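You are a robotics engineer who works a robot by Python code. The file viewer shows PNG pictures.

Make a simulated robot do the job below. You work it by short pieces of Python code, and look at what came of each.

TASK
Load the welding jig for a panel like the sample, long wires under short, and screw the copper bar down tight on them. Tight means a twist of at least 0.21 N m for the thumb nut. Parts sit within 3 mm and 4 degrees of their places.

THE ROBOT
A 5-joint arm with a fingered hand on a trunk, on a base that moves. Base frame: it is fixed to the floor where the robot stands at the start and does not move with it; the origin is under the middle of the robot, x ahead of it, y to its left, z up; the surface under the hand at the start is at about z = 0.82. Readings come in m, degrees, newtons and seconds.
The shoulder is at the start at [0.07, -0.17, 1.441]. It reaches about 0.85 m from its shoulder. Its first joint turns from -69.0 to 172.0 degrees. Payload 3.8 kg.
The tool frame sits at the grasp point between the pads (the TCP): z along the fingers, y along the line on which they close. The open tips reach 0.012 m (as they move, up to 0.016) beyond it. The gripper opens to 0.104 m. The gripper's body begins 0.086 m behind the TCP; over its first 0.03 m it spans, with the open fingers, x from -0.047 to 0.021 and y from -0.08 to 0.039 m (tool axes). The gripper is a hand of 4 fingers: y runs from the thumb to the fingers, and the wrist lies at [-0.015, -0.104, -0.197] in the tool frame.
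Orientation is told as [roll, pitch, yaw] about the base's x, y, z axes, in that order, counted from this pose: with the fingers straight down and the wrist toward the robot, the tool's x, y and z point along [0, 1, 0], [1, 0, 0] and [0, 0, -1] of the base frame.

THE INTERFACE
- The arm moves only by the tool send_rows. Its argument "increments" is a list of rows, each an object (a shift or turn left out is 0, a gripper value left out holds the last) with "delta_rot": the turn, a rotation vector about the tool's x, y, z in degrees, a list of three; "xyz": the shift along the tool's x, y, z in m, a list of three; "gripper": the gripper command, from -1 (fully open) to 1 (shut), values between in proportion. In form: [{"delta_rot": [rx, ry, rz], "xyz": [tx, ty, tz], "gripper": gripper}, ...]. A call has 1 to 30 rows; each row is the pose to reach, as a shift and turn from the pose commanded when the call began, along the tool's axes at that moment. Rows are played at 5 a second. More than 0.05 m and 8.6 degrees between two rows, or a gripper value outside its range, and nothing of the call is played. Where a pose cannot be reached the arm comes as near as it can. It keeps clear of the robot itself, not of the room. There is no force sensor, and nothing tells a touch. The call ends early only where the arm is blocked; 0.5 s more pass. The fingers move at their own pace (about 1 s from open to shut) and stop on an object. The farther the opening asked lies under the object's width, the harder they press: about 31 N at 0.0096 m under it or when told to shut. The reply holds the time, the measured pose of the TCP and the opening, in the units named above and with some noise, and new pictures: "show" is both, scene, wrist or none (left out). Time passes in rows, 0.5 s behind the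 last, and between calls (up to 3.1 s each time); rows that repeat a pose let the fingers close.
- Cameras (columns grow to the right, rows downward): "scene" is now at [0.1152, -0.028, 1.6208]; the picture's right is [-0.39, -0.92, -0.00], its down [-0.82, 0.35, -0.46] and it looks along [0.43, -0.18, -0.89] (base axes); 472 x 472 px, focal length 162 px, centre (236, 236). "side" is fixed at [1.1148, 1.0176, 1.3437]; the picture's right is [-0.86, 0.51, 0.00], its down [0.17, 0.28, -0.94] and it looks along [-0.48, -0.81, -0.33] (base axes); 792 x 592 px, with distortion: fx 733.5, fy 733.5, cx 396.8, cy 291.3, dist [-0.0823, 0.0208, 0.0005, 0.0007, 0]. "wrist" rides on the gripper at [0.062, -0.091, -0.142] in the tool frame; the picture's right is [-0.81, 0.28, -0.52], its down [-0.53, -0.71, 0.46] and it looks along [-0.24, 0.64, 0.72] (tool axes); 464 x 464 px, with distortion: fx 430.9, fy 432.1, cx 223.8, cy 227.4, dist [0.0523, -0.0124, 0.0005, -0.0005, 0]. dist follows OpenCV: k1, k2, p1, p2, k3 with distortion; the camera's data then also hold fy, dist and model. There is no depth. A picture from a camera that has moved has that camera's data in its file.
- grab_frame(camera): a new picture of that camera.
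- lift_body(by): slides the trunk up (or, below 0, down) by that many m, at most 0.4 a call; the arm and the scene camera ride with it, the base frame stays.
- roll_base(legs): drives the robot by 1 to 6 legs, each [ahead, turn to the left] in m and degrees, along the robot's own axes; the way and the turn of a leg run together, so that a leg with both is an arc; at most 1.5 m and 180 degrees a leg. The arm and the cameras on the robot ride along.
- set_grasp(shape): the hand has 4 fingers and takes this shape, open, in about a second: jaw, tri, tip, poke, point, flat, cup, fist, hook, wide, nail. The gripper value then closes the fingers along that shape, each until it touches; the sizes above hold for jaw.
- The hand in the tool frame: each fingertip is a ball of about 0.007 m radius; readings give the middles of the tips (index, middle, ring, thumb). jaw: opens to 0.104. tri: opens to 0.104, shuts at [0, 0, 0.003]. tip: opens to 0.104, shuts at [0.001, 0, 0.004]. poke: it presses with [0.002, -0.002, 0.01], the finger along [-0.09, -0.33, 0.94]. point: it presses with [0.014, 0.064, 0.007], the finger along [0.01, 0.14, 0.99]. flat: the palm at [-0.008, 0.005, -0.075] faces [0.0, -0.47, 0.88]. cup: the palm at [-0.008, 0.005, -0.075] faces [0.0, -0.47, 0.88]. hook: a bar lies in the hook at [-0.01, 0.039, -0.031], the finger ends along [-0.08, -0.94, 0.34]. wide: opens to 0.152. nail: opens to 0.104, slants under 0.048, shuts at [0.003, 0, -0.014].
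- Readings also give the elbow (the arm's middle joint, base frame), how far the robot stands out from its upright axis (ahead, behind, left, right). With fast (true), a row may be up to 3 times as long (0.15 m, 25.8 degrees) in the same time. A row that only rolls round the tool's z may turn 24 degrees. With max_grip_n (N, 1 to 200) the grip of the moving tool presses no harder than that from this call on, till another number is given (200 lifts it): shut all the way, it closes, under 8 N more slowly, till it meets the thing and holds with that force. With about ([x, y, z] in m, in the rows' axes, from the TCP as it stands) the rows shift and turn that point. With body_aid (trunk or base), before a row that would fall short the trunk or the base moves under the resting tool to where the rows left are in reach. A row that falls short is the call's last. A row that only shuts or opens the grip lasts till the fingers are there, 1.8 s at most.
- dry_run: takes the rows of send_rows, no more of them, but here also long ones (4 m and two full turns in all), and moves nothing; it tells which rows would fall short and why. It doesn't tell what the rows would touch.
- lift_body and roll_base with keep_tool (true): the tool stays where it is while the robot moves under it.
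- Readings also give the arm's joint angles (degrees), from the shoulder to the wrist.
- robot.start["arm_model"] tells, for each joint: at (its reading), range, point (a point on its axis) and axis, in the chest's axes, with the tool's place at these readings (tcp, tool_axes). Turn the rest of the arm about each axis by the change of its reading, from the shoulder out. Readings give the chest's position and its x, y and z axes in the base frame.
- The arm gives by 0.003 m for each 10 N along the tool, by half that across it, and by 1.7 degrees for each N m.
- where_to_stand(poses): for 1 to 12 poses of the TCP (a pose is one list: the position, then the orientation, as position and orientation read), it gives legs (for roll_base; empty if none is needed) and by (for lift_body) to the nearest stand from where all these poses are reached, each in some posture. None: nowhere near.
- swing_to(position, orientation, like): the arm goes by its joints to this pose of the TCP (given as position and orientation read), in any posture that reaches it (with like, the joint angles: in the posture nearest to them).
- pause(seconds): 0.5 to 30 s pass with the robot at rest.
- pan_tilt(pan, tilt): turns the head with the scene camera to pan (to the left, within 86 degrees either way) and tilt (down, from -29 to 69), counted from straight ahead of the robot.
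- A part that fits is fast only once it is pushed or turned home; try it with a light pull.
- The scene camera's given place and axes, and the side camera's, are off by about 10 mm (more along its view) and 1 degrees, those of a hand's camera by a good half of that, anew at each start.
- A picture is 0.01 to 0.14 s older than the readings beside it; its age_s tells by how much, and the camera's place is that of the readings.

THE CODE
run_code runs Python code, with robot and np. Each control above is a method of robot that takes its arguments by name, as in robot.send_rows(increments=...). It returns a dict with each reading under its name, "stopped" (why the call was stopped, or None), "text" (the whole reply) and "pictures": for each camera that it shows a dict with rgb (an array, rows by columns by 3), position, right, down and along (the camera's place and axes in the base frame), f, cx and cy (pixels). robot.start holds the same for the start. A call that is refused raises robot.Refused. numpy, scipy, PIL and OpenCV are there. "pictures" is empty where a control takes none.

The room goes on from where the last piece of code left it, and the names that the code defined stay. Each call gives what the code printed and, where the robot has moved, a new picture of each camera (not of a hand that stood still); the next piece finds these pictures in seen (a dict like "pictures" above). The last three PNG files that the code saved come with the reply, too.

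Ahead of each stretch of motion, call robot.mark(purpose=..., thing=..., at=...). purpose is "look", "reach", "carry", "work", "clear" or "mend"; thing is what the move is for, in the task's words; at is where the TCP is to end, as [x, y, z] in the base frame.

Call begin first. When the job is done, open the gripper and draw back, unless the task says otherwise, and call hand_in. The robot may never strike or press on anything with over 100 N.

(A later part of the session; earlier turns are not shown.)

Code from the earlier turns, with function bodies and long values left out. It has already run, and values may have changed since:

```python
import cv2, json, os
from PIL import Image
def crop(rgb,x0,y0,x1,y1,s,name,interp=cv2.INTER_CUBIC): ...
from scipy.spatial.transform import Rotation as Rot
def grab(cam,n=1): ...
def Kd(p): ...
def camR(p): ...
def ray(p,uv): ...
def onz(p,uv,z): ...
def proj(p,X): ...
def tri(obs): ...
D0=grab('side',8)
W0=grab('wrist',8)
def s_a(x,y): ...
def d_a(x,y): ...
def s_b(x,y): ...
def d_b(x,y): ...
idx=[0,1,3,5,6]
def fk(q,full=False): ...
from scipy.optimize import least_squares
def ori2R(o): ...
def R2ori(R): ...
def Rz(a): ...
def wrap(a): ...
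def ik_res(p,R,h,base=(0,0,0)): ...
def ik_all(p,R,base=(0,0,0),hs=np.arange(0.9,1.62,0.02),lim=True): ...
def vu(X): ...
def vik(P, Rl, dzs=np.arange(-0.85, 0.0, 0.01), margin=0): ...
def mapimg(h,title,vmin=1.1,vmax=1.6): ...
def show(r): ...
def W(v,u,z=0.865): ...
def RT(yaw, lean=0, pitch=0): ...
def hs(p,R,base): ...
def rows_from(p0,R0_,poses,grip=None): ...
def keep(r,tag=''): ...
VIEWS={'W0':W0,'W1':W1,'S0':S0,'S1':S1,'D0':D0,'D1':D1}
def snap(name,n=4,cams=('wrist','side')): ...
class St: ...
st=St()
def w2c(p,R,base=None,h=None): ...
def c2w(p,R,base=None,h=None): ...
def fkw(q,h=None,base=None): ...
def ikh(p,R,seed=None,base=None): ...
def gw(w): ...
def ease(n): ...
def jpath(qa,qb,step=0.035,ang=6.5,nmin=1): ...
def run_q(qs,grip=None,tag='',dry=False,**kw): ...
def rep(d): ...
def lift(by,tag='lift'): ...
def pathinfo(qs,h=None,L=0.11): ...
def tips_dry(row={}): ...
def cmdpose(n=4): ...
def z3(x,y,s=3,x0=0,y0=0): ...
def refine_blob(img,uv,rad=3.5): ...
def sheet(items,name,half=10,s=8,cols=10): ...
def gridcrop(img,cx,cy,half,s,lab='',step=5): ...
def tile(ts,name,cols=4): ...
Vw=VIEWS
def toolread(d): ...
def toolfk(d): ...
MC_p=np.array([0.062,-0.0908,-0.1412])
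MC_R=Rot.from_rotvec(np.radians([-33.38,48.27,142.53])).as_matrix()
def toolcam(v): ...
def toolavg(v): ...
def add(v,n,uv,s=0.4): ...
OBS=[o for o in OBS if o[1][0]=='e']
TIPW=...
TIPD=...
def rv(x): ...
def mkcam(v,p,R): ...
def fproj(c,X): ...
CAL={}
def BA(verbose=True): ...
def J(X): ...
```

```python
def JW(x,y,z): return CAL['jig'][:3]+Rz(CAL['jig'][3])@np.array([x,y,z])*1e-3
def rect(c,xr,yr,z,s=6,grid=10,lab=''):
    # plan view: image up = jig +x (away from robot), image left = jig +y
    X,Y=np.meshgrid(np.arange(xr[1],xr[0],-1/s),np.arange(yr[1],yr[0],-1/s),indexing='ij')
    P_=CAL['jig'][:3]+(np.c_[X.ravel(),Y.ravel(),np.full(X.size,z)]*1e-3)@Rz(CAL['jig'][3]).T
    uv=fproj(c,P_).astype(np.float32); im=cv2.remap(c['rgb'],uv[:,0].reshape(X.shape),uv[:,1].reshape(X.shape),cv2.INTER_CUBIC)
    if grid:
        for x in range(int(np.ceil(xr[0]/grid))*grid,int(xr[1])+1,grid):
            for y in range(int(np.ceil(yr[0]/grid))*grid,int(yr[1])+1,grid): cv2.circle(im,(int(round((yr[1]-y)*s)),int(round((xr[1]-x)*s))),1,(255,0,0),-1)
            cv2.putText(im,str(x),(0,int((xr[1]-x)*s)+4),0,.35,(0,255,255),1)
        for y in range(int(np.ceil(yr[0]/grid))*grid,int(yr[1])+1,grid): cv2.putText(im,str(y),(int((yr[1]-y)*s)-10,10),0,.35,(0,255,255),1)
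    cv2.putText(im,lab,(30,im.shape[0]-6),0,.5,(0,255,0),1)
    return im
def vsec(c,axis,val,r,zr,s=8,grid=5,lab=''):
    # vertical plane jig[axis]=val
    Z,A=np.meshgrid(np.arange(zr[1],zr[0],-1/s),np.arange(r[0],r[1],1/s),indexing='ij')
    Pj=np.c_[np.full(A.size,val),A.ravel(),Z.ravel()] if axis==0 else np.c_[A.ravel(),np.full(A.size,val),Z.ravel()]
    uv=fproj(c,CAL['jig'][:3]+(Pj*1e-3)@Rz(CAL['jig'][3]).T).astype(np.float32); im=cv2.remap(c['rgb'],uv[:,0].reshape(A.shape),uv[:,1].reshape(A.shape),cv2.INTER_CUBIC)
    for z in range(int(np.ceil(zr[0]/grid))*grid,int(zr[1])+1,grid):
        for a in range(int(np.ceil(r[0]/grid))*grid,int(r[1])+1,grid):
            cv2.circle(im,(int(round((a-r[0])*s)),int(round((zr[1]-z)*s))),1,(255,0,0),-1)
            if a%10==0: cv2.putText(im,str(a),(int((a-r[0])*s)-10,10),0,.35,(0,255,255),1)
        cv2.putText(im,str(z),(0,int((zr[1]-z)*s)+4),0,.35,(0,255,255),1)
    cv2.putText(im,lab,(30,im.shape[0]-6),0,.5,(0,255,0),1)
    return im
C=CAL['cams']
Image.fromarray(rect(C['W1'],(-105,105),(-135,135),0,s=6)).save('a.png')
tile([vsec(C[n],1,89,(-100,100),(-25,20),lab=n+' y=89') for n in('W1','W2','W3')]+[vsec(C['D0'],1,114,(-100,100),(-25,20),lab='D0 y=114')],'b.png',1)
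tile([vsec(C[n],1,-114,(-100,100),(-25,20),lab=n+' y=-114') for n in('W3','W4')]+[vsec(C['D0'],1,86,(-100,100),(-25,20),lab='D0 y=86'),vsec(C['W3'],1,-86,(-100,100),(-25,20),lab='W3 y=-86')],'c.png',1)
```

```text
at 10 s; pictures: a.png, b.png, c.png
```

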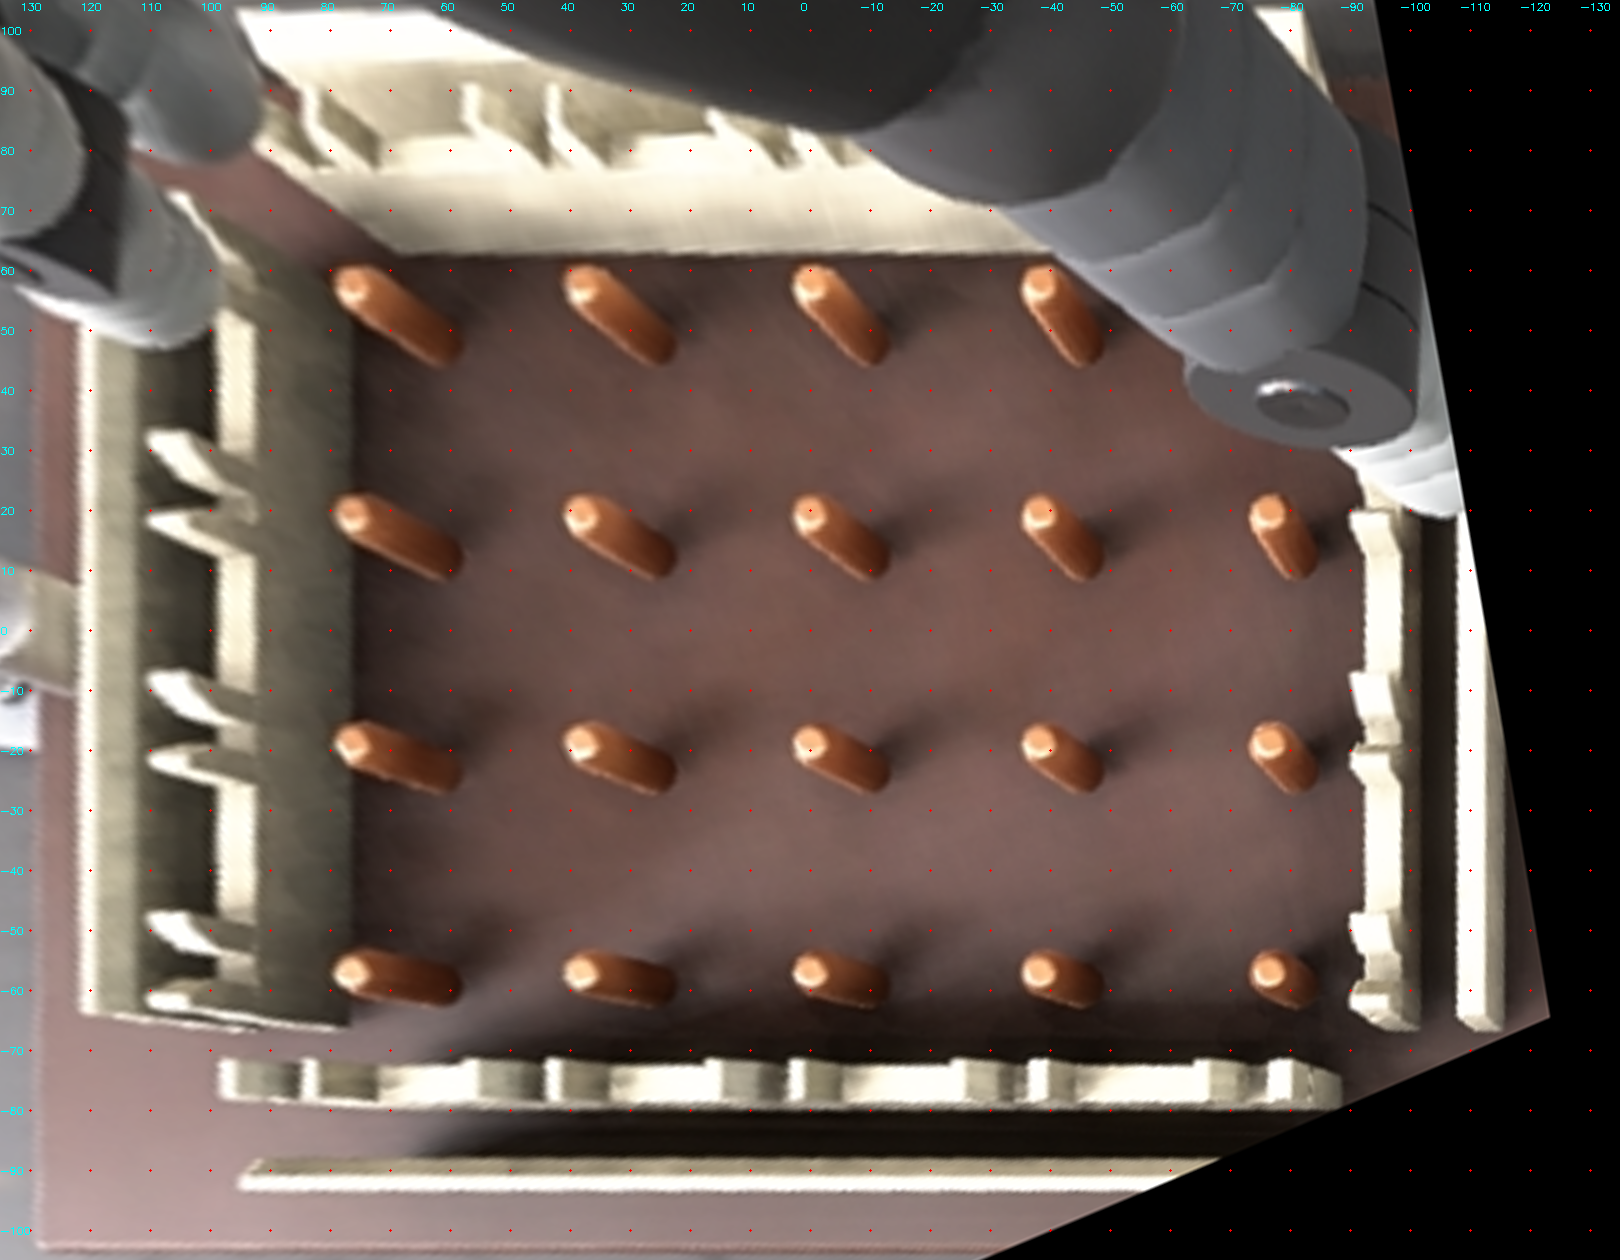

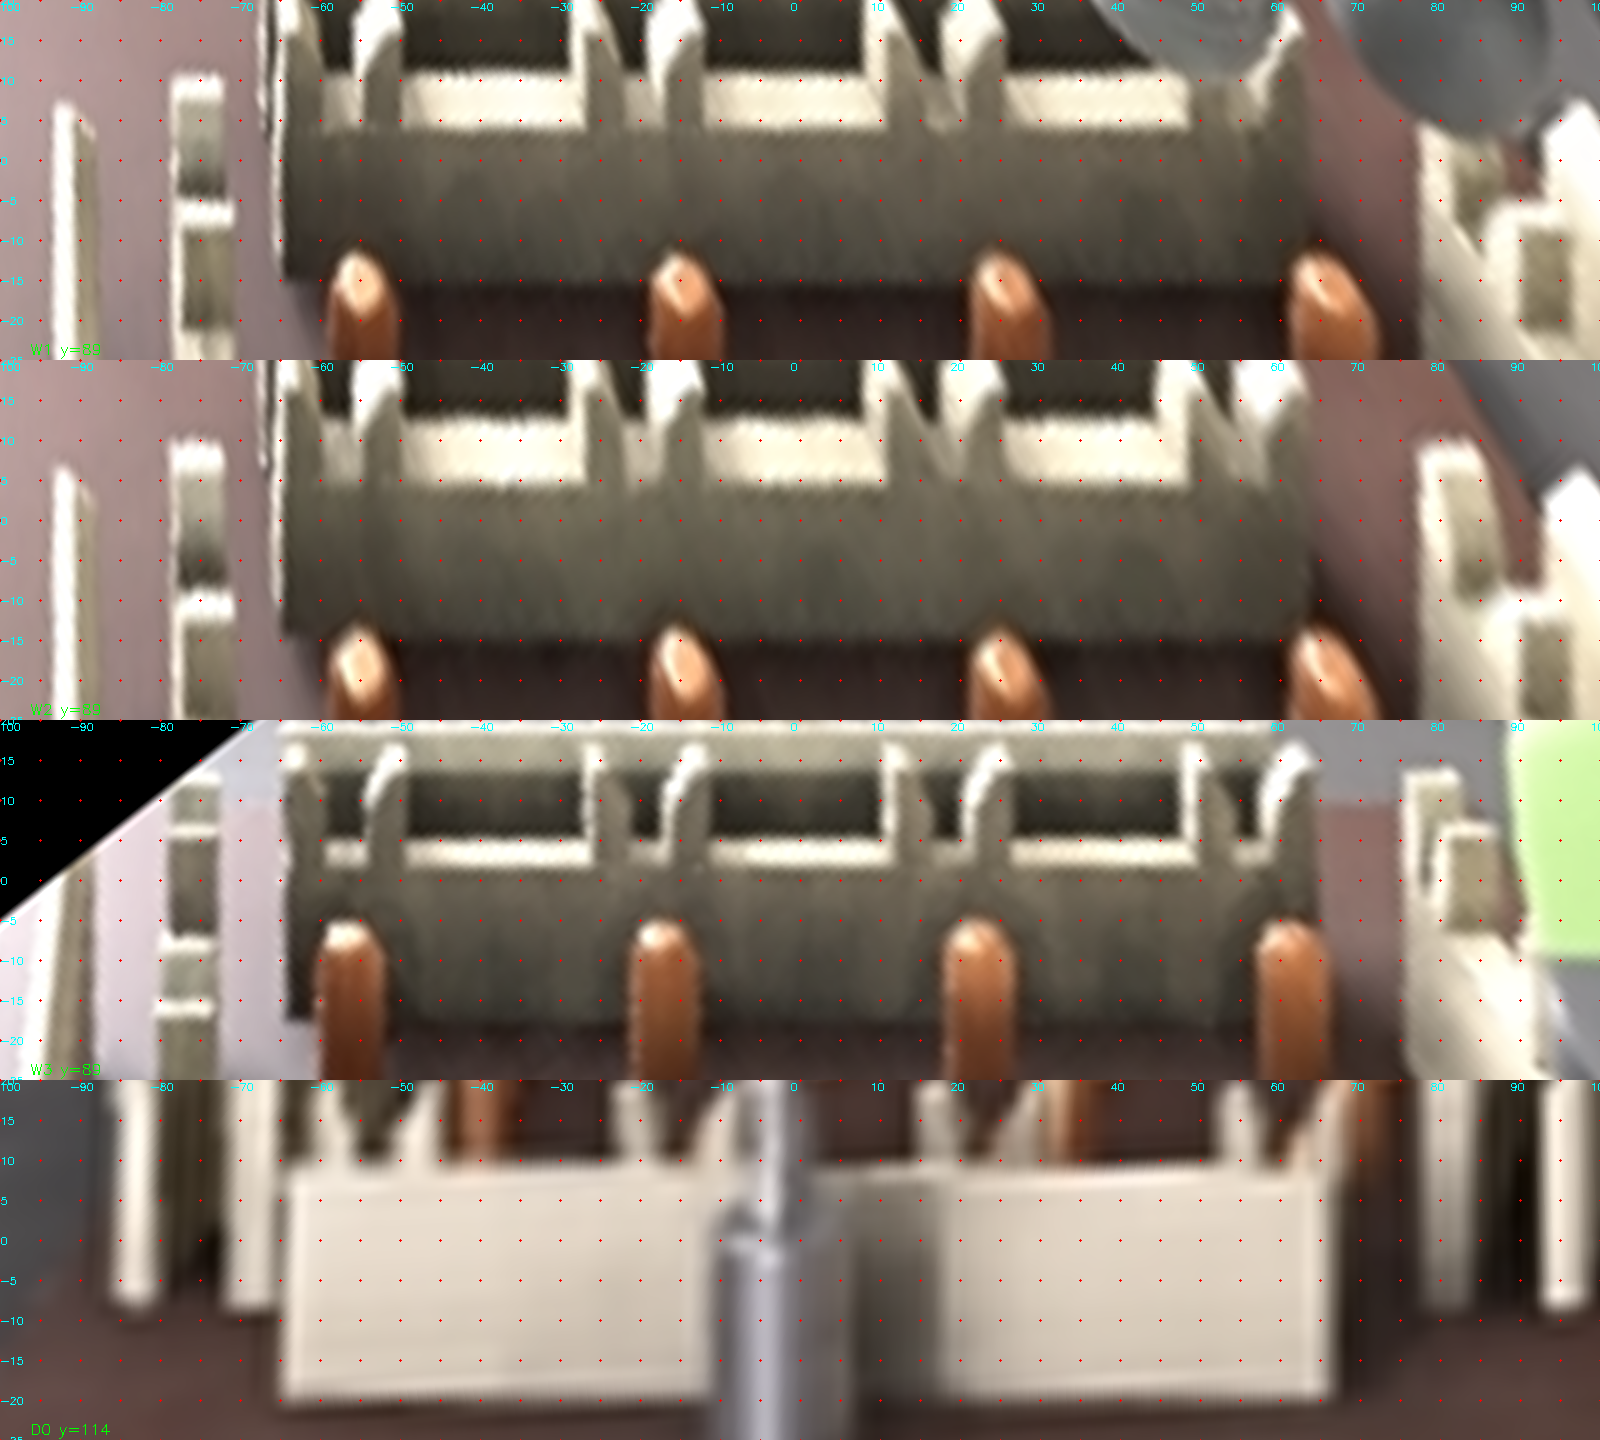

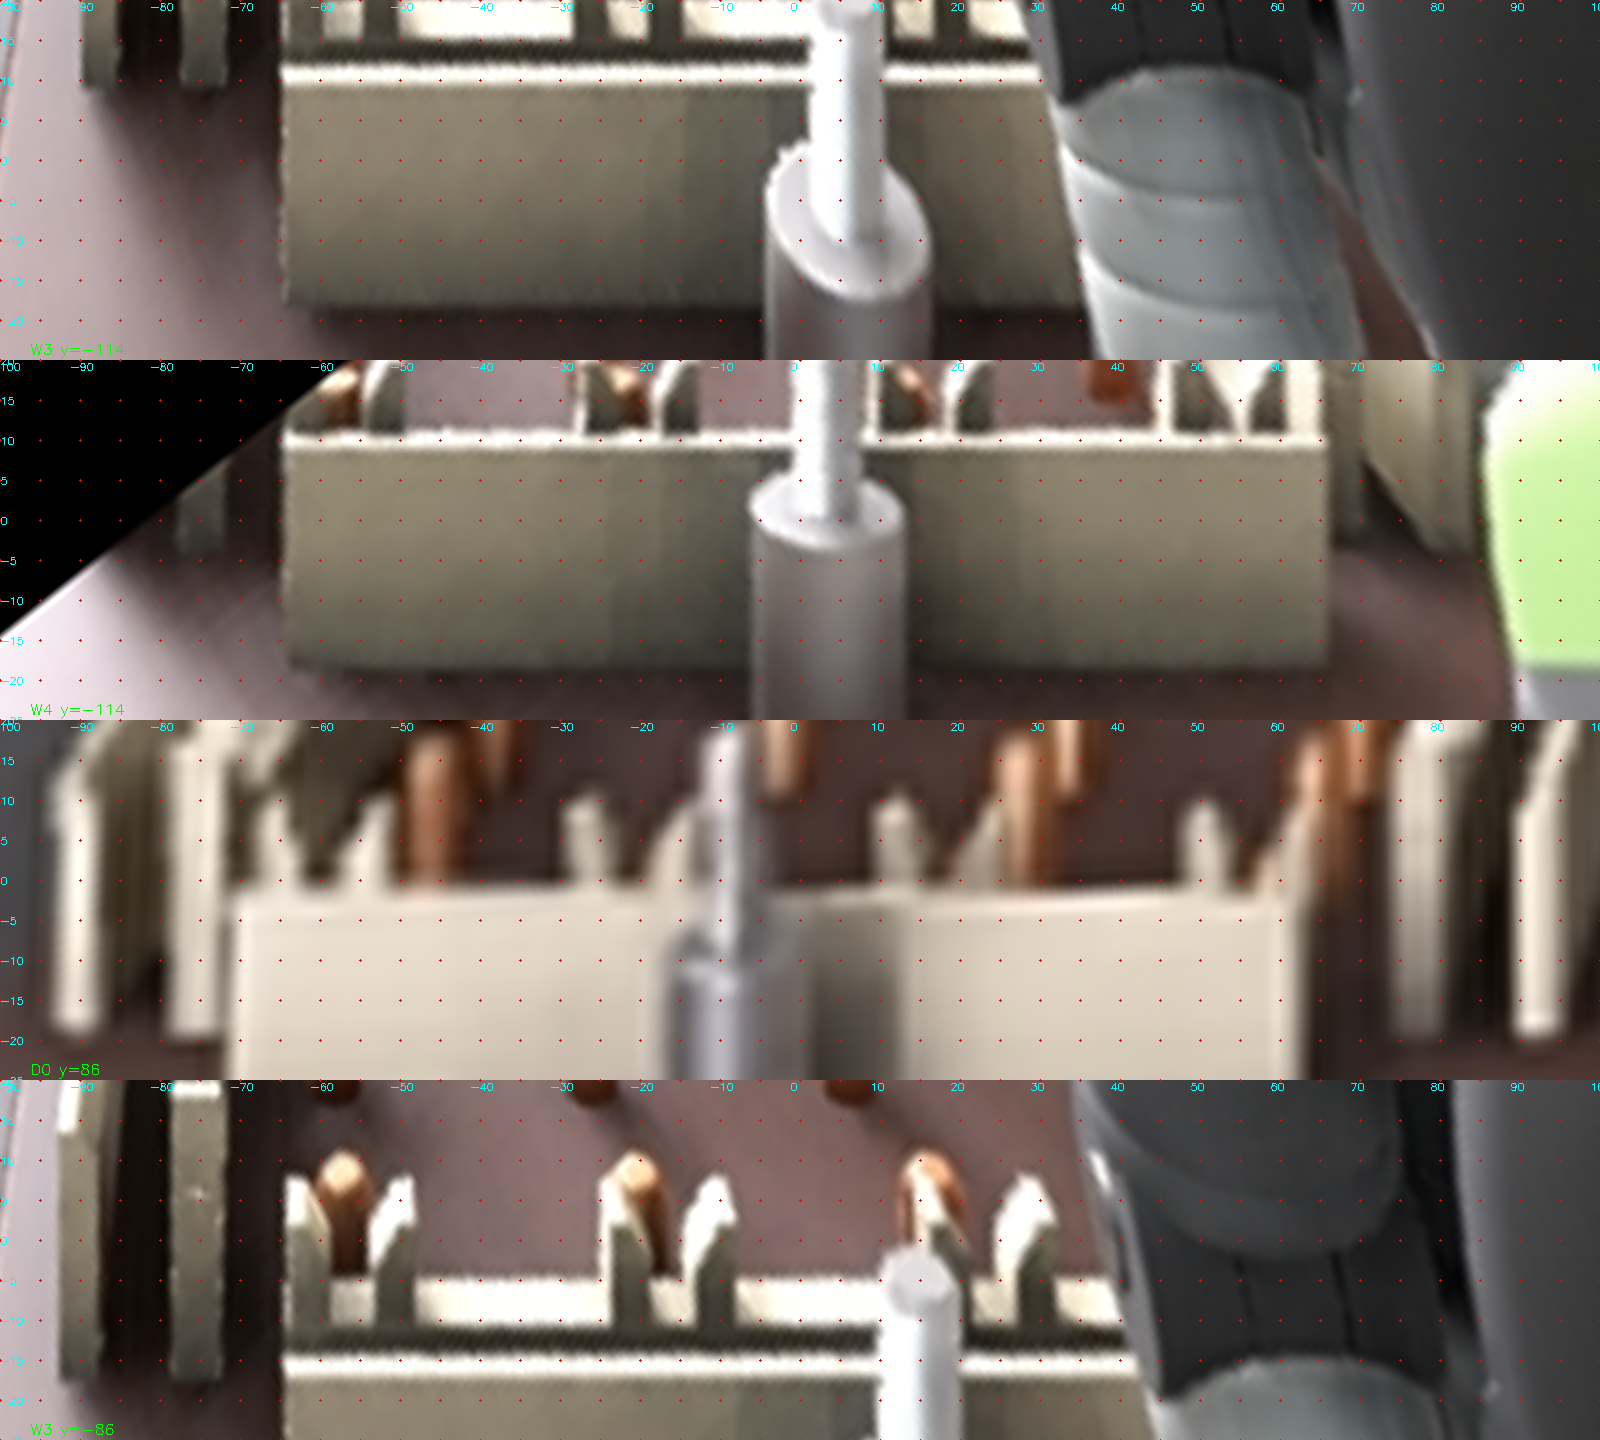

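```python
from scipy.ndimage import gaussian_filter1d
def wcam(v):
    p,R=toolavg(v); return mkcam(v,p+R@CAL['mp'],R@CAL['mR'])
def sample(c,Pw):
    uv=fproj(c,Pw.reshape(-1,3)).astype(np.float32); sh=Pw.shape[:-1]
    im=cv2.remap(c['rgb'].astype(np.float32),uv[:,0].reshape(sh),uv[:,1].reshape(sh),cv2.INTER_LINEAR,borderValue=(np.nan,)*3)
    return im
def wire_offsets(c,p0,d,ss,half=0.008,r=0.002):
    """offsets (in the direction across the sight line) of a bright grey wire near the line p0+s*d"""
    out=[]
    for s in ss:
        q=p0+s*d; v=q-c['position']; v/=np.linalg.norm(v); n=np.cross(d,v); n/=np.linalg.norm(n)
        a=np.arange(-half,half,0.0001); Pw=q+a[None,:,None]*n+np.linspace(-.002,.002,7)[:,None,None]*d
        im=sample(c,Pw)
        if np.isnan(im).any(): continue
        g=(im[...,2]*1.0+0.5*(im[...,2]-im[...,0])).mean(0); dg=gaussian_filter1d(g,3,order=1)
        best=None
        for w in range(int(2*r/1e-4)-5,int(2*r/1e-4)+6):
            sc=np.sqrt(np.clip(dg[:-w],0,None)*np.clip(-dg[w:],0,None)); k=sc.argmax()
            if best is None or sc[k]>best[0]: best=(sc[k],a[k]+w*.5e-4,w*1e-4)
        out.append((s,best[1],best[0],best[2],q+best[1]*n))
    return out
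def robust_line(s,y,tol=0.4):
    s=np.array(s);y=np.array(y);best=None
    for i in range(len(s)):
        for j in range(i+1,len(s)):
            if abs(s[j]-s[i])<0.2*np.ptp(s): continue
            k=(y[j]-y[i])/(s[j]-s[i]); m=np.abs(y-y[i]-k*(s-s[i]))<tol
            if best is None or m.sum()>best.sum(): best=m
    co=np.polyfit(s[best],y[best],1); return co,best
def rack_wire(c,y0,L=80,z=-4.2):
    d=Rz(CAL['jig'][3])[:,0]; o=wire_offsets(c,JW(0,y0,z),d,np.arange(-L,L+1,4)*1e-3); o=[k for k in o if k[2]>2]
    pts=[]
    for k in o:
        v=k[4]-c['position']; t=(JW(0,0,z)[2]-c['position'][2])/v[2]; pts.append(J(c['position']+t*v)[0])
    pts=np.array(pts); co,m=robust_line(pts[:,0],pts[:,1]); return co[1],np.degrees(co[0]),m.sum(),pts[m,0].min(),pts[m,0].max(),np.median([k[3] for k,mm in zip(o,m) if mm])
y0s=[-237.6,-263,-290,-317,-345,-370.5,-398,-428,-454.7]
for k,y in enumerate(y0s):
    print(k+1,'W4',np.round(rack_wire(C['W4'],y),4), ('W3',np.round(rack_wire(C['W3'],y),4)) if k<3 else '')
Image.fromarray(rect(C['W4'],(-115,115),(-470,-220),-4.2,s=6)).save('a.png')
```

```text
1 W4 [-237.5754   -0.9056   23.      -80.0328   43.8952    0.0035] ('W3', array([-237.5642,   -0.201 ,   39.    ,  -80.0058,   79.9076,    0.0035]))
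2 W4 [-263.1162   -0.1283   25.      -79.9976   35.9812    0.0035] ('W3', array([-264.1904,   -0.0952,   39.    ,  -71.9915,   79.7336,    0.0039]))
3 W4 [-290.5307   -0.4476   21.      -79.9977   31.827     0.0035] ('W3', array([-291.4251,   -0.1018,   15.    ,  -52.0174,    3.9113,    0.004 ]))
4 W4 [-318.4915   -0.569    21.      -79.9758   59.3715    0.0037] 
5 W4 [-345.6045   -0.5103   22.      -80.0062   55.6789    0.0038] 
6 W4 [-371.7829   -0.2289   24.      -79.9756   51.7155    0.0036] 
7 W4 [-398.9412   -0.3376   34.      -79.9884   51.7197    0.0038] 
8 W4 [-426.6168   -0.2308   22.      -72.012    16.1872    0.0037] 
9 W4 [-453.6231   -0.1255   40.      -76.0126   80.176     0.0036]
at 10 s; pictures: a.png
```

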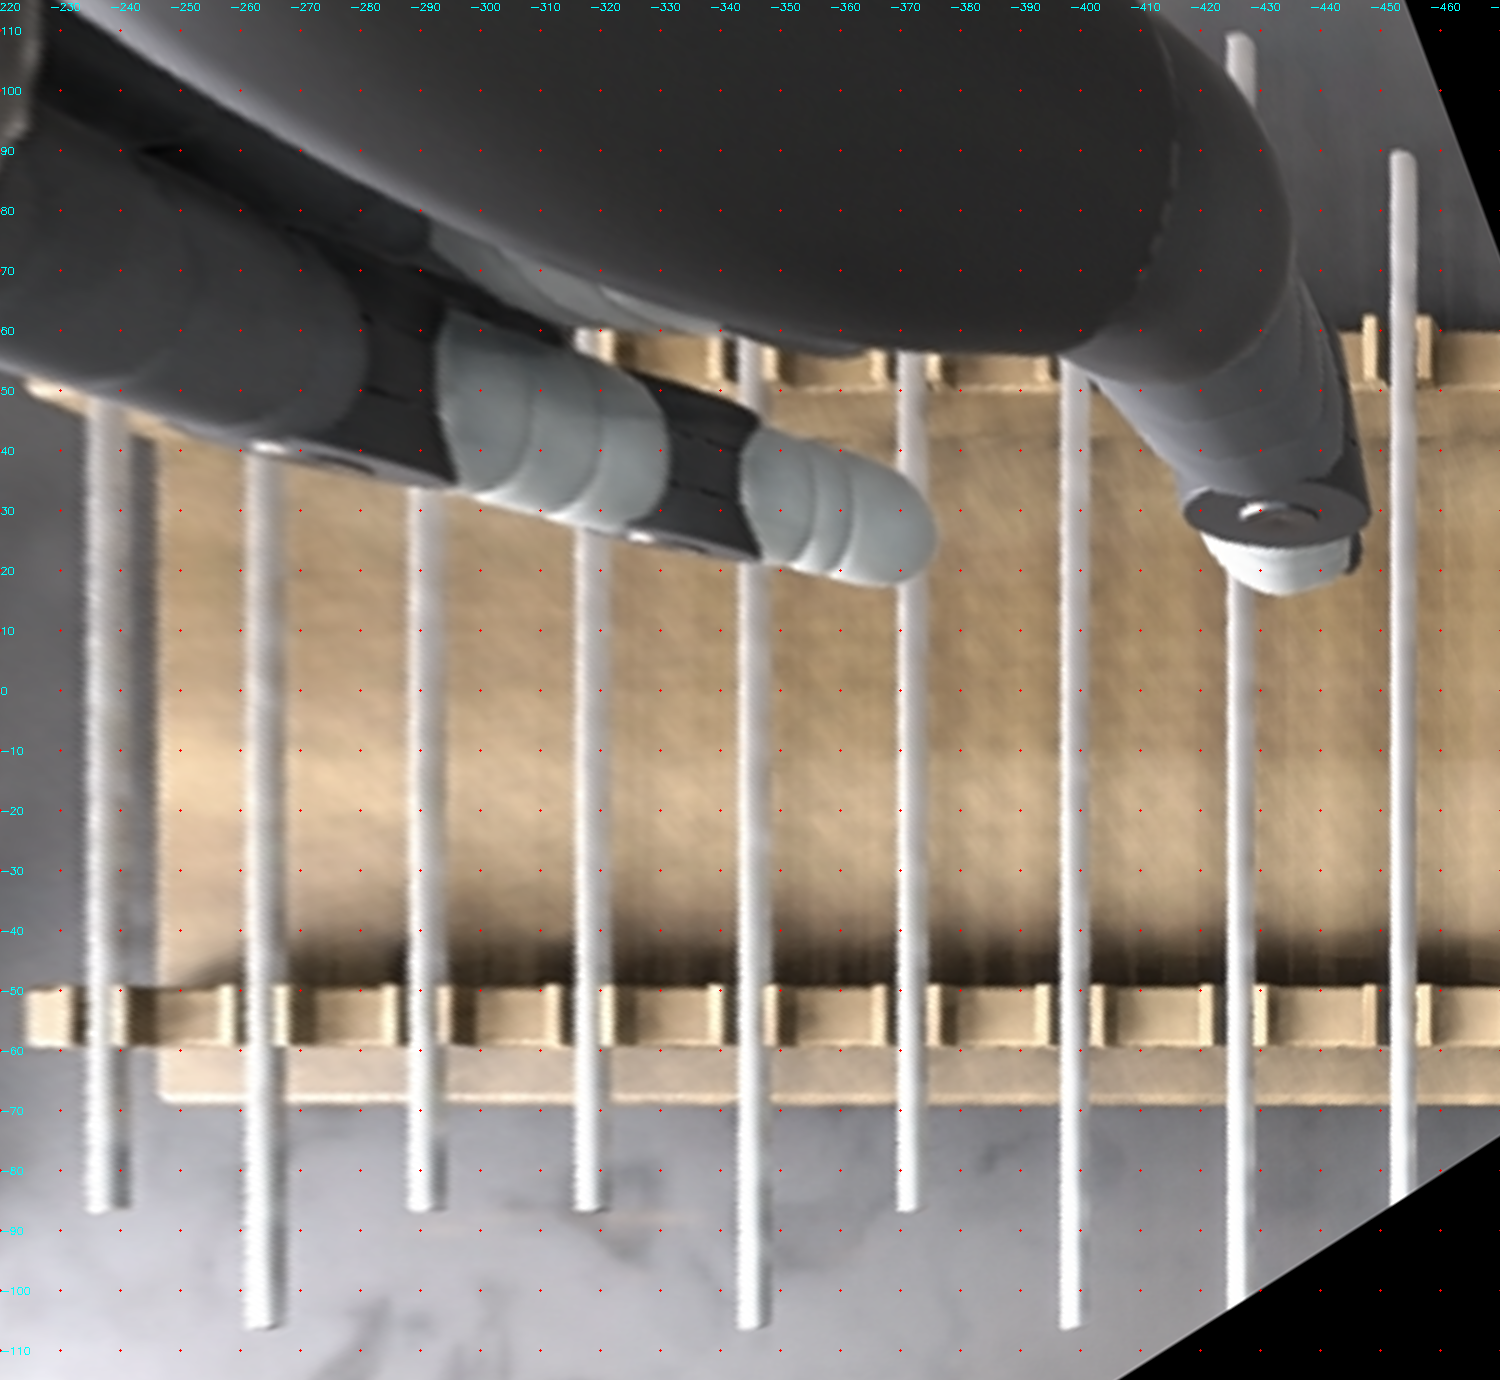

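```python
YR=[-237.5,-264.2,-291.3,-318.4,-345.5,-372.0,-399.1,-426.6,-453.6]; XR=1.2; ZR=-4.2
yawJ=CAL['jig'][3]
for x in(-57,-19,19,57):
    q,h=ikh(JW(x,19,10),RT(yawJ)); print(x,np.round(q),round(h,3))
for y in(-76,-38,0,38,76):
    q,h=ikh(JW(0,y,12),RT(yawJ+90)); print(y,np.round(q),round(h,3))
TIPZ=3.5
def pick_pose(k,off): return JW(XR-off,YR[k-1],ZR+TIPZ),RT(yawJ+90-0.2)
p,R=pick_pose(8,19); qa,ha=ikh(p,R,st.q); print(p,ha)
robot.mark(purpose='reach',thing='long wire',at=p.tolist())
qs=jpath(st.q,qa,nmin=3)
r=run_q(qs,grip=gw(0.018),tag='over8'); print(r['fingertips'])
W5=snap('5'); 
def overlay(c,pts,name,s=3,col=(255,0,0)):
    im=cv2.resize(c['rgb'],None,fx=s,fy=s,interpolation=cv2.INTER_CUBIC)
    for uv in fproj(c,pts): cv2.circle(im,(int(round((uv[0]+.5)*s-.5)),int(round((uv[1]+.5)*s-.5))),2,col,-1)
    Image.fromarray(im).save(name)
c=wcam(W5); print(rack_wire(c,YR[7]))
overlay(c,[JW(x,y,ZR) for y in YR for x in np.arange(-105.8,110,10.7)],'a.png')
```

```text
-57 [   4.   36.  110. -106.   80.] 1.259
-19 [  3.  36.  97. -93.  80.] 1.314
19 [  5.  36.  84. -81.  79.] 1.354
57 [  9.  36.  70. -71.  77.] 1.384
-76 [-54.  87.  90.   6.  79.] 1.324
-38 [-53.  94.  91.   5.  85.] 1.297
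0 [-52. 101.  92.   5.  92.] 1.268
38 [-51. 108.  91.   6. 100.] 1.237
76 [-51. 115.  89.   8. 107.] 1.203
[ 0.2067 -0.5606  0.8508] 1.4272916973953804
over8 | t 11.7 stopped None pos [0.207, -0.5599, 0.9082] ori [0.1, 0.1, 68.2] w 0.0162 q [-58.6, 49.8, 0.0, 51.0, 0.0, 46.8, 41.5] base [-0.2537, -0.2623, 58.1] chest [-0.2555, -0.2638, 1.4868]
     meas-cmd mm [ 0.3  0.7 -1.8] deg [-0.06  0.13 -0.08] dq [-0.    0.11  0.14 -0.29  0.15] dh 0.0003 travel [-0.938, 0.002]
[[0.0013, 0.0156, 0.0047], [-0.0088, -0.004, -0.0471], [-0.0249, -0.0068, -0.0555], [-0.0005, -0.0178, 0.0029]]
(np.float64(-426.779002817873), np.float64(-0.04651950525055334), np.int64(35), np.float64(-80.00051546129086), np.float64(79.88565508780256), np.float64(0.0039000000000000003))
at 12 s; pictures: scene, wrist, side, a.png
```

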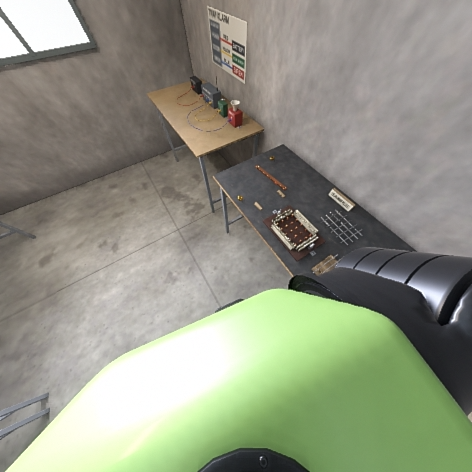

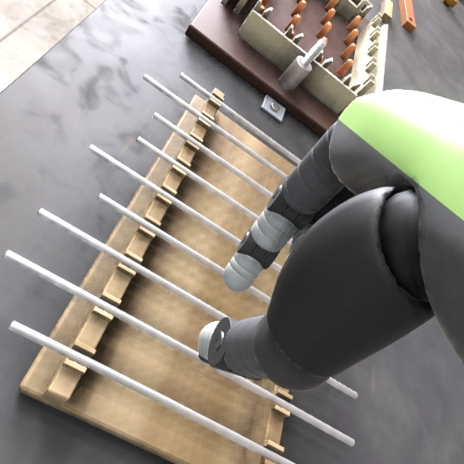

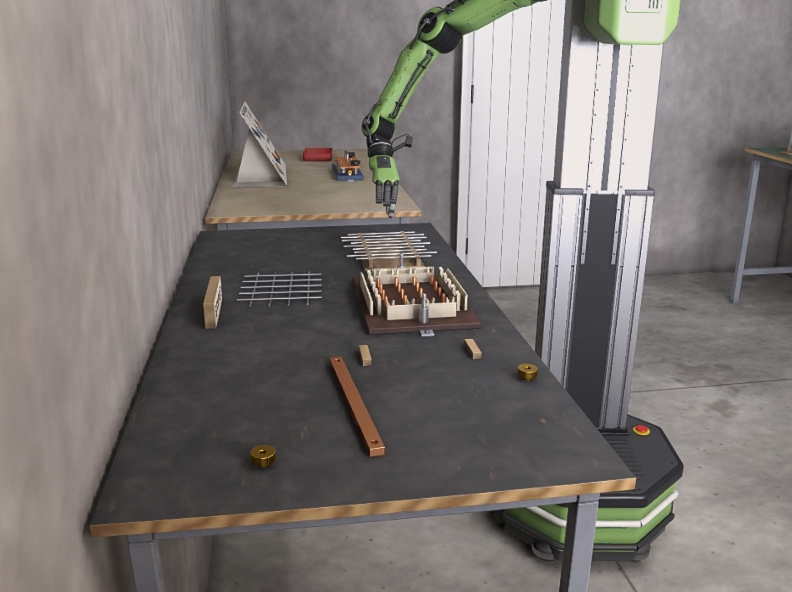

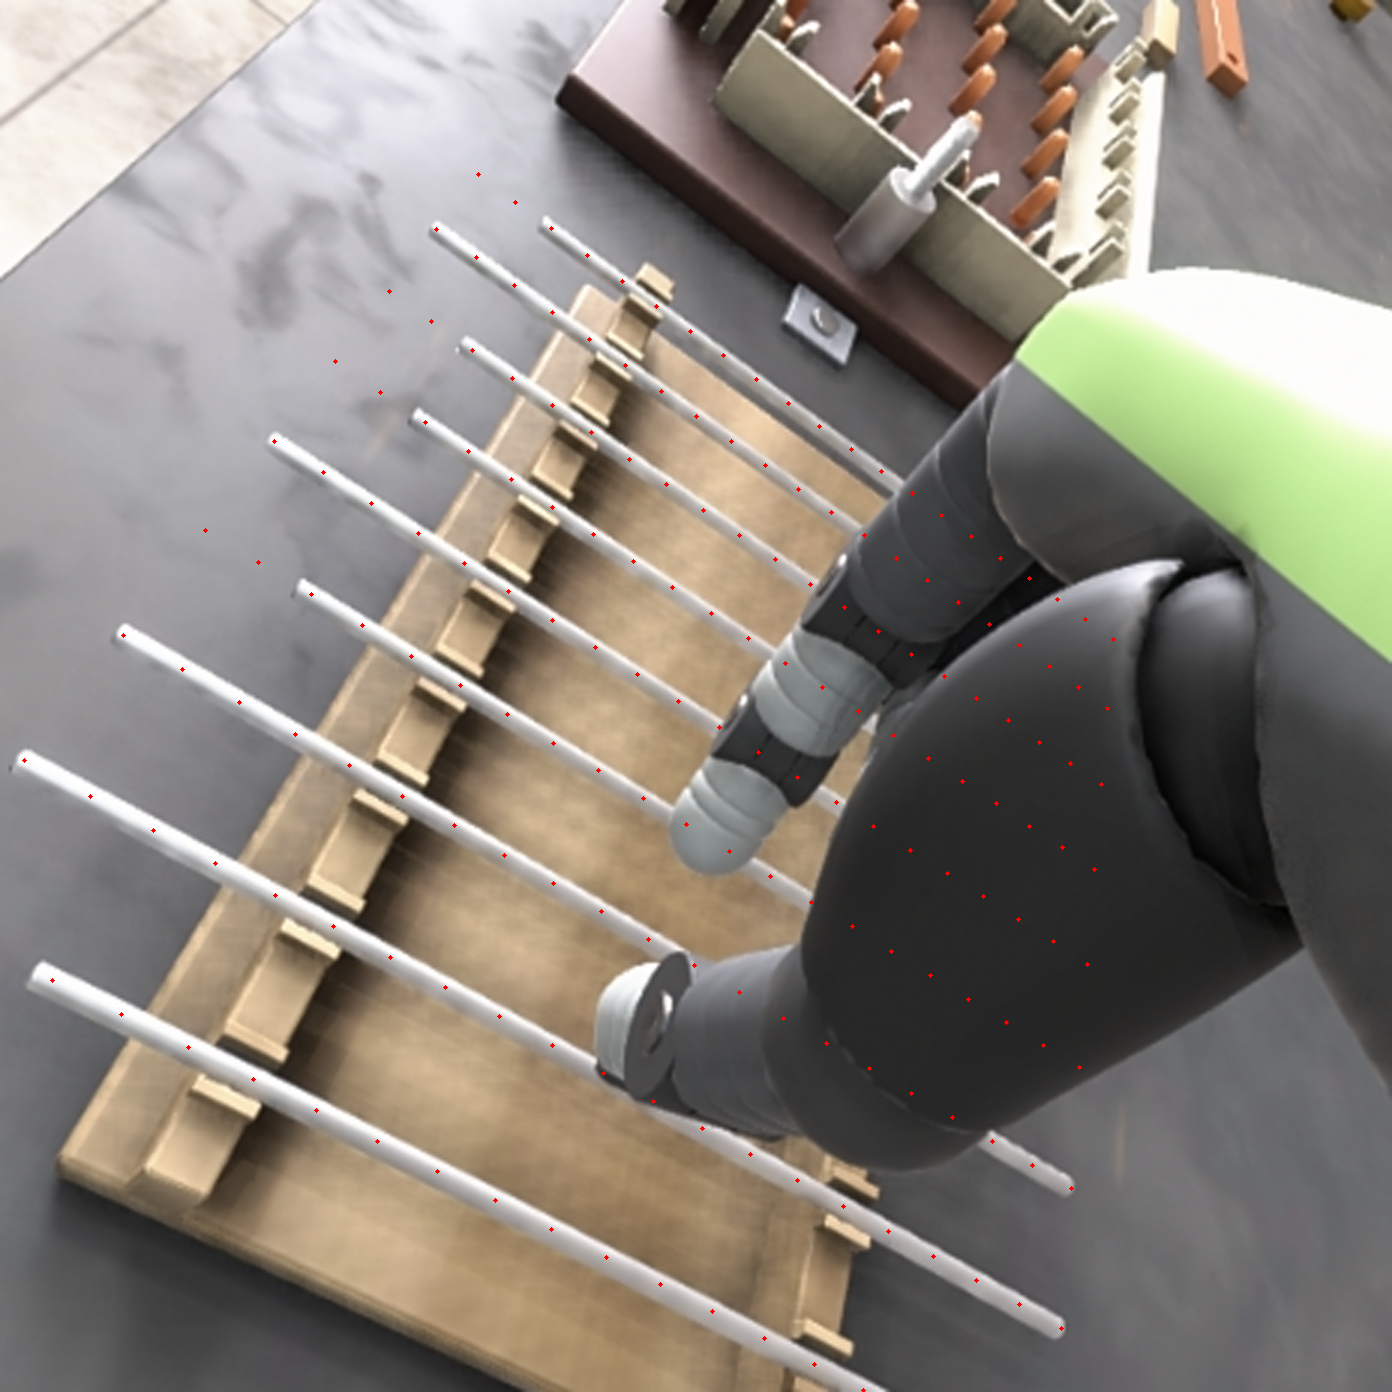

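```python
pm,Rm=toolavg(W5); print('now',J(pm),R2ori(Rm),'target',J(p))
r=lift(p[2]-(0.6*pm[2]+0.4*fkw(st.q)[0][2]),'down8')
W6=snap('6'); print(J(toolavg(W6)[0])); c=wcam(W6); print(rack_wire(c,YR[7]))
overlay(c,[JW(x,y,ZR) for y in YR for x in np.arange(-105.8,110,10.7)],'a.png')
```

```text
now [[ -17.6103 -426.457    57.5474]] [ 0.0128  0.0994 68.2054] target [[ -17.8 -426.6   -0.7]]
down8 | t 12.8 stopped None pos [0.2075, -0.5608, 0.8498] ori [0.1, 0.1, 68.2] w 0.0162 q [-58.6, 49.8, 0.0, 50.9, 0.0, 46.9, 41.5] base [-0.2537, -0.2623, 58.1] chest [-0.2551, -0.2645, 1.4264]
     meas-cmd mm [ 0.8 -0.2 -1.5] deg [-0.06  0.13 -0.08] dq [-0.    0.11  0.04 -0.19  0.15] dh -0.0015 travel [-0.879, 0.061]
[[ -17.0264 -426.4388   -1.7255]]
(np.float64(-427.27281599318786), np.float64(0.021776281585425654), np.int64(23), np.float64(-76.009350879601), np.float64(79.61062698188378), np.float64(0.0041))
at 13 s; pictures: scene, wrist, side, a.png
```

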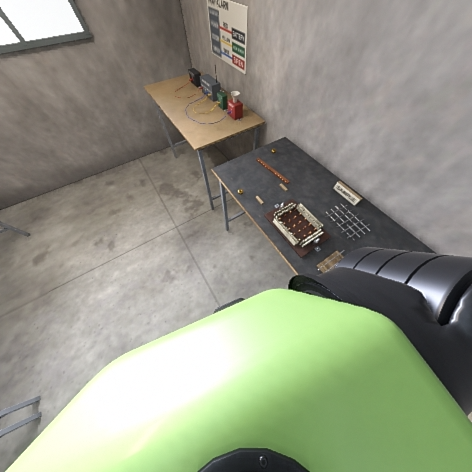

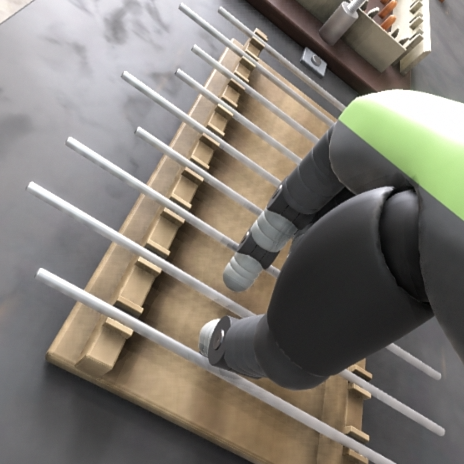

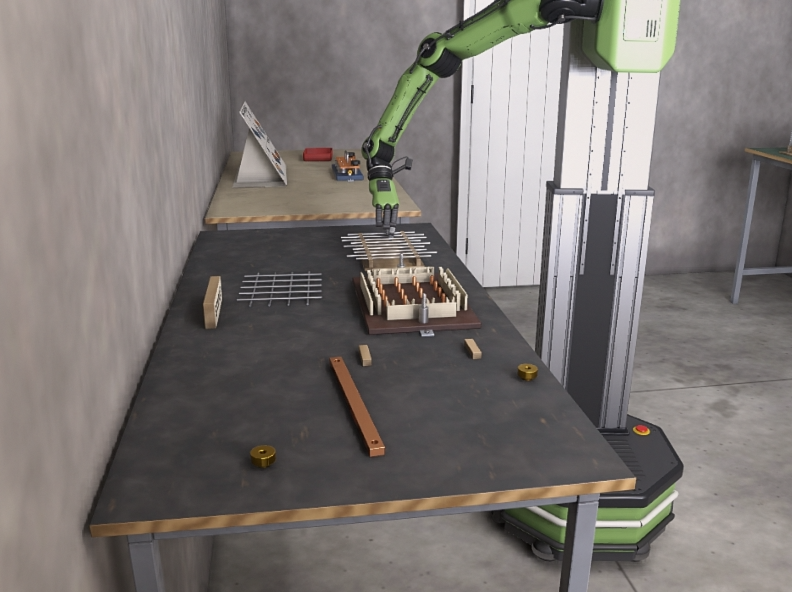

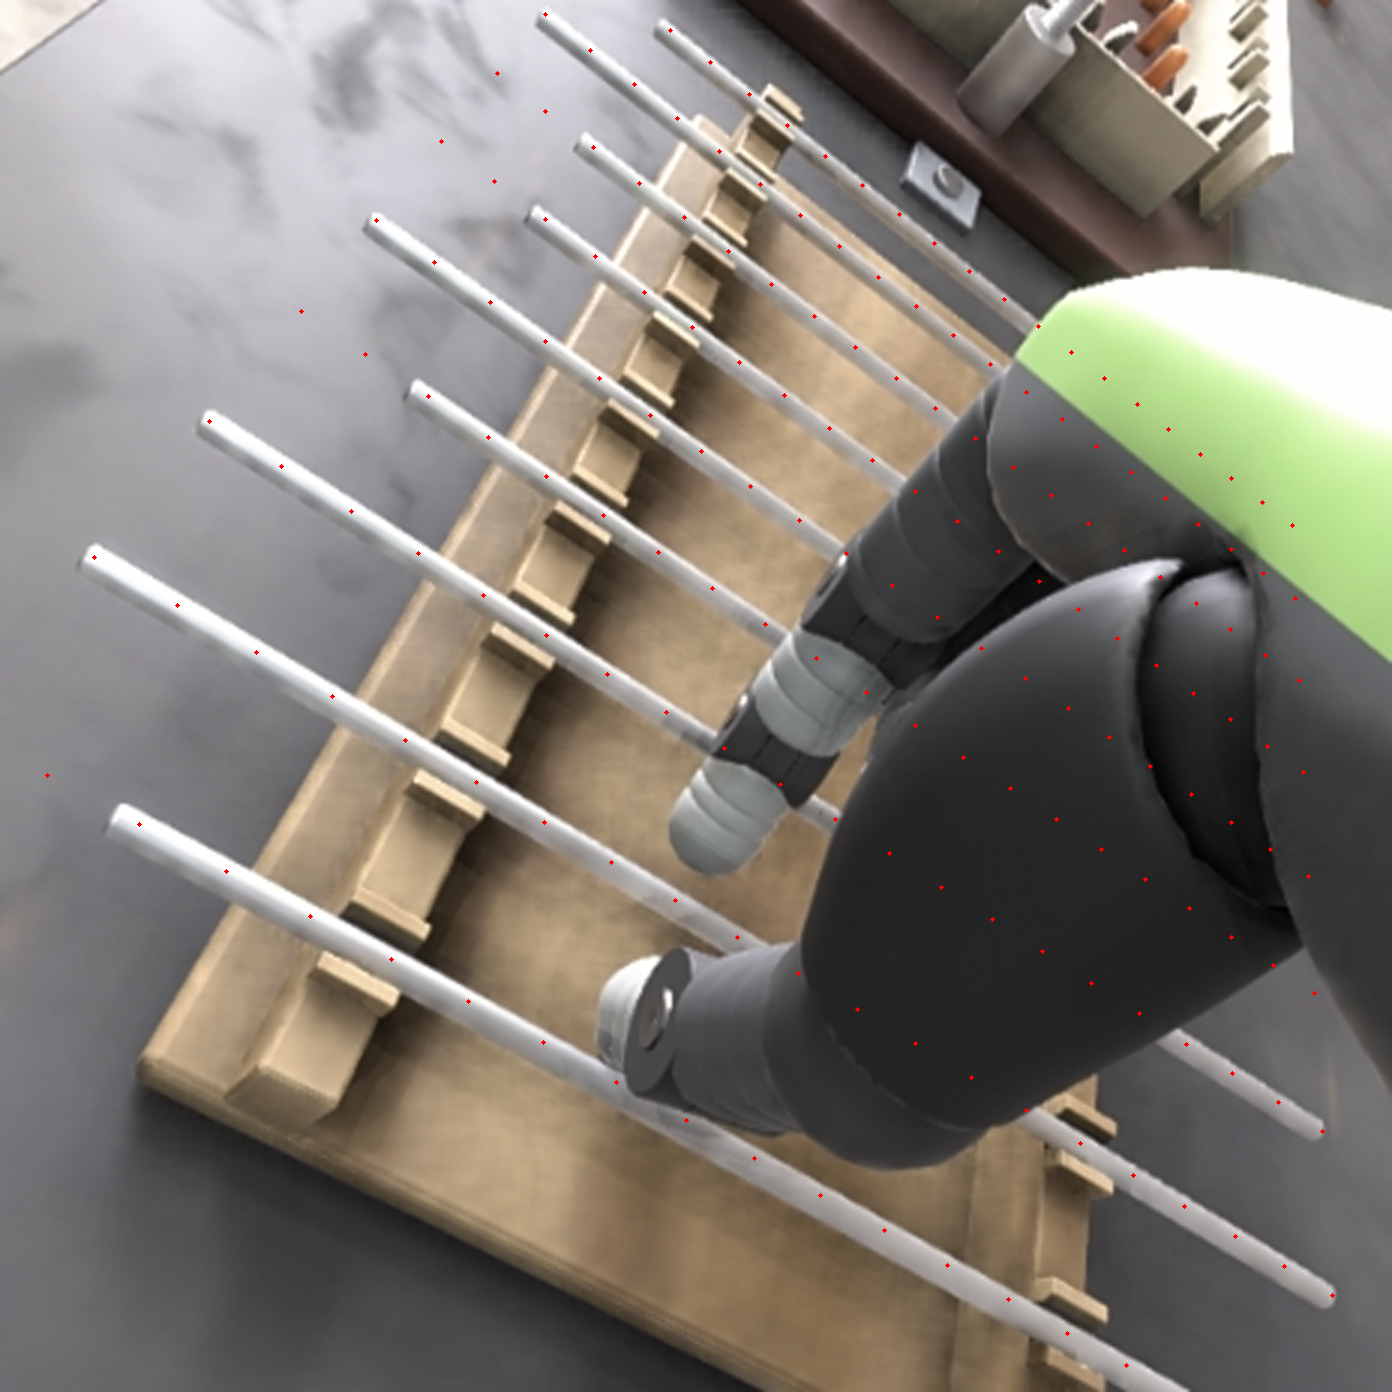

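```python
def grip(g,tag='grip',n=1,**kw):
    r=robot.send_rows(increments=[{'gripper':float(g)}]*n,**kw); d=keep(r,tag); rep(d); print('     tips',r['fingertips'][0],r['fingertips'][3]); return r
r=grip(1,'pinch',max_grip_n=15)
W7=snap('7'); c=wcam(W7); print(J(toolavg(W7)[0]),rack_wire(c,YR[7]))
overlay(c,[JW(x,y,ZR) for y in YR for x in np.arange(-105.8,110,10.7)],'a.png')
```

```text
pinch | t 14.0 stopped None pos [0.2071, -0.561, 0.8503] ori [0.1, 0.1, 68.2] w 0.0013 q [-58.6, 49.7, 0.0, 51.0, 0.0, 46.8, 41.5] base [-0.2537, -0.2623, 58.1] chest [-0.2539, -0.2649, 1.4273]
     meas-cmd mm [ 0.4 -0.4 -1. ] deg [-0.06  0.13 -0.08] dq [-0.    0.01  0.14 -0.29  0.15] dh -0.0006 travel [-0.879, 0.061]
     tips [0.0011, 0.0071, 0.0037] [0.0006, -0.0073, 0.0024]
[[ -17.1177 -427.0642   -1.6946]] (np.float64(-427.3808726918891), np.float64(-0.22380236780323304), np.int64(26), np.float64(-80.00004640004704), np.float64(79.45914780692937), np.float64(0.004))
at 14 s; pictures: scene, wrist, side, a.png
```

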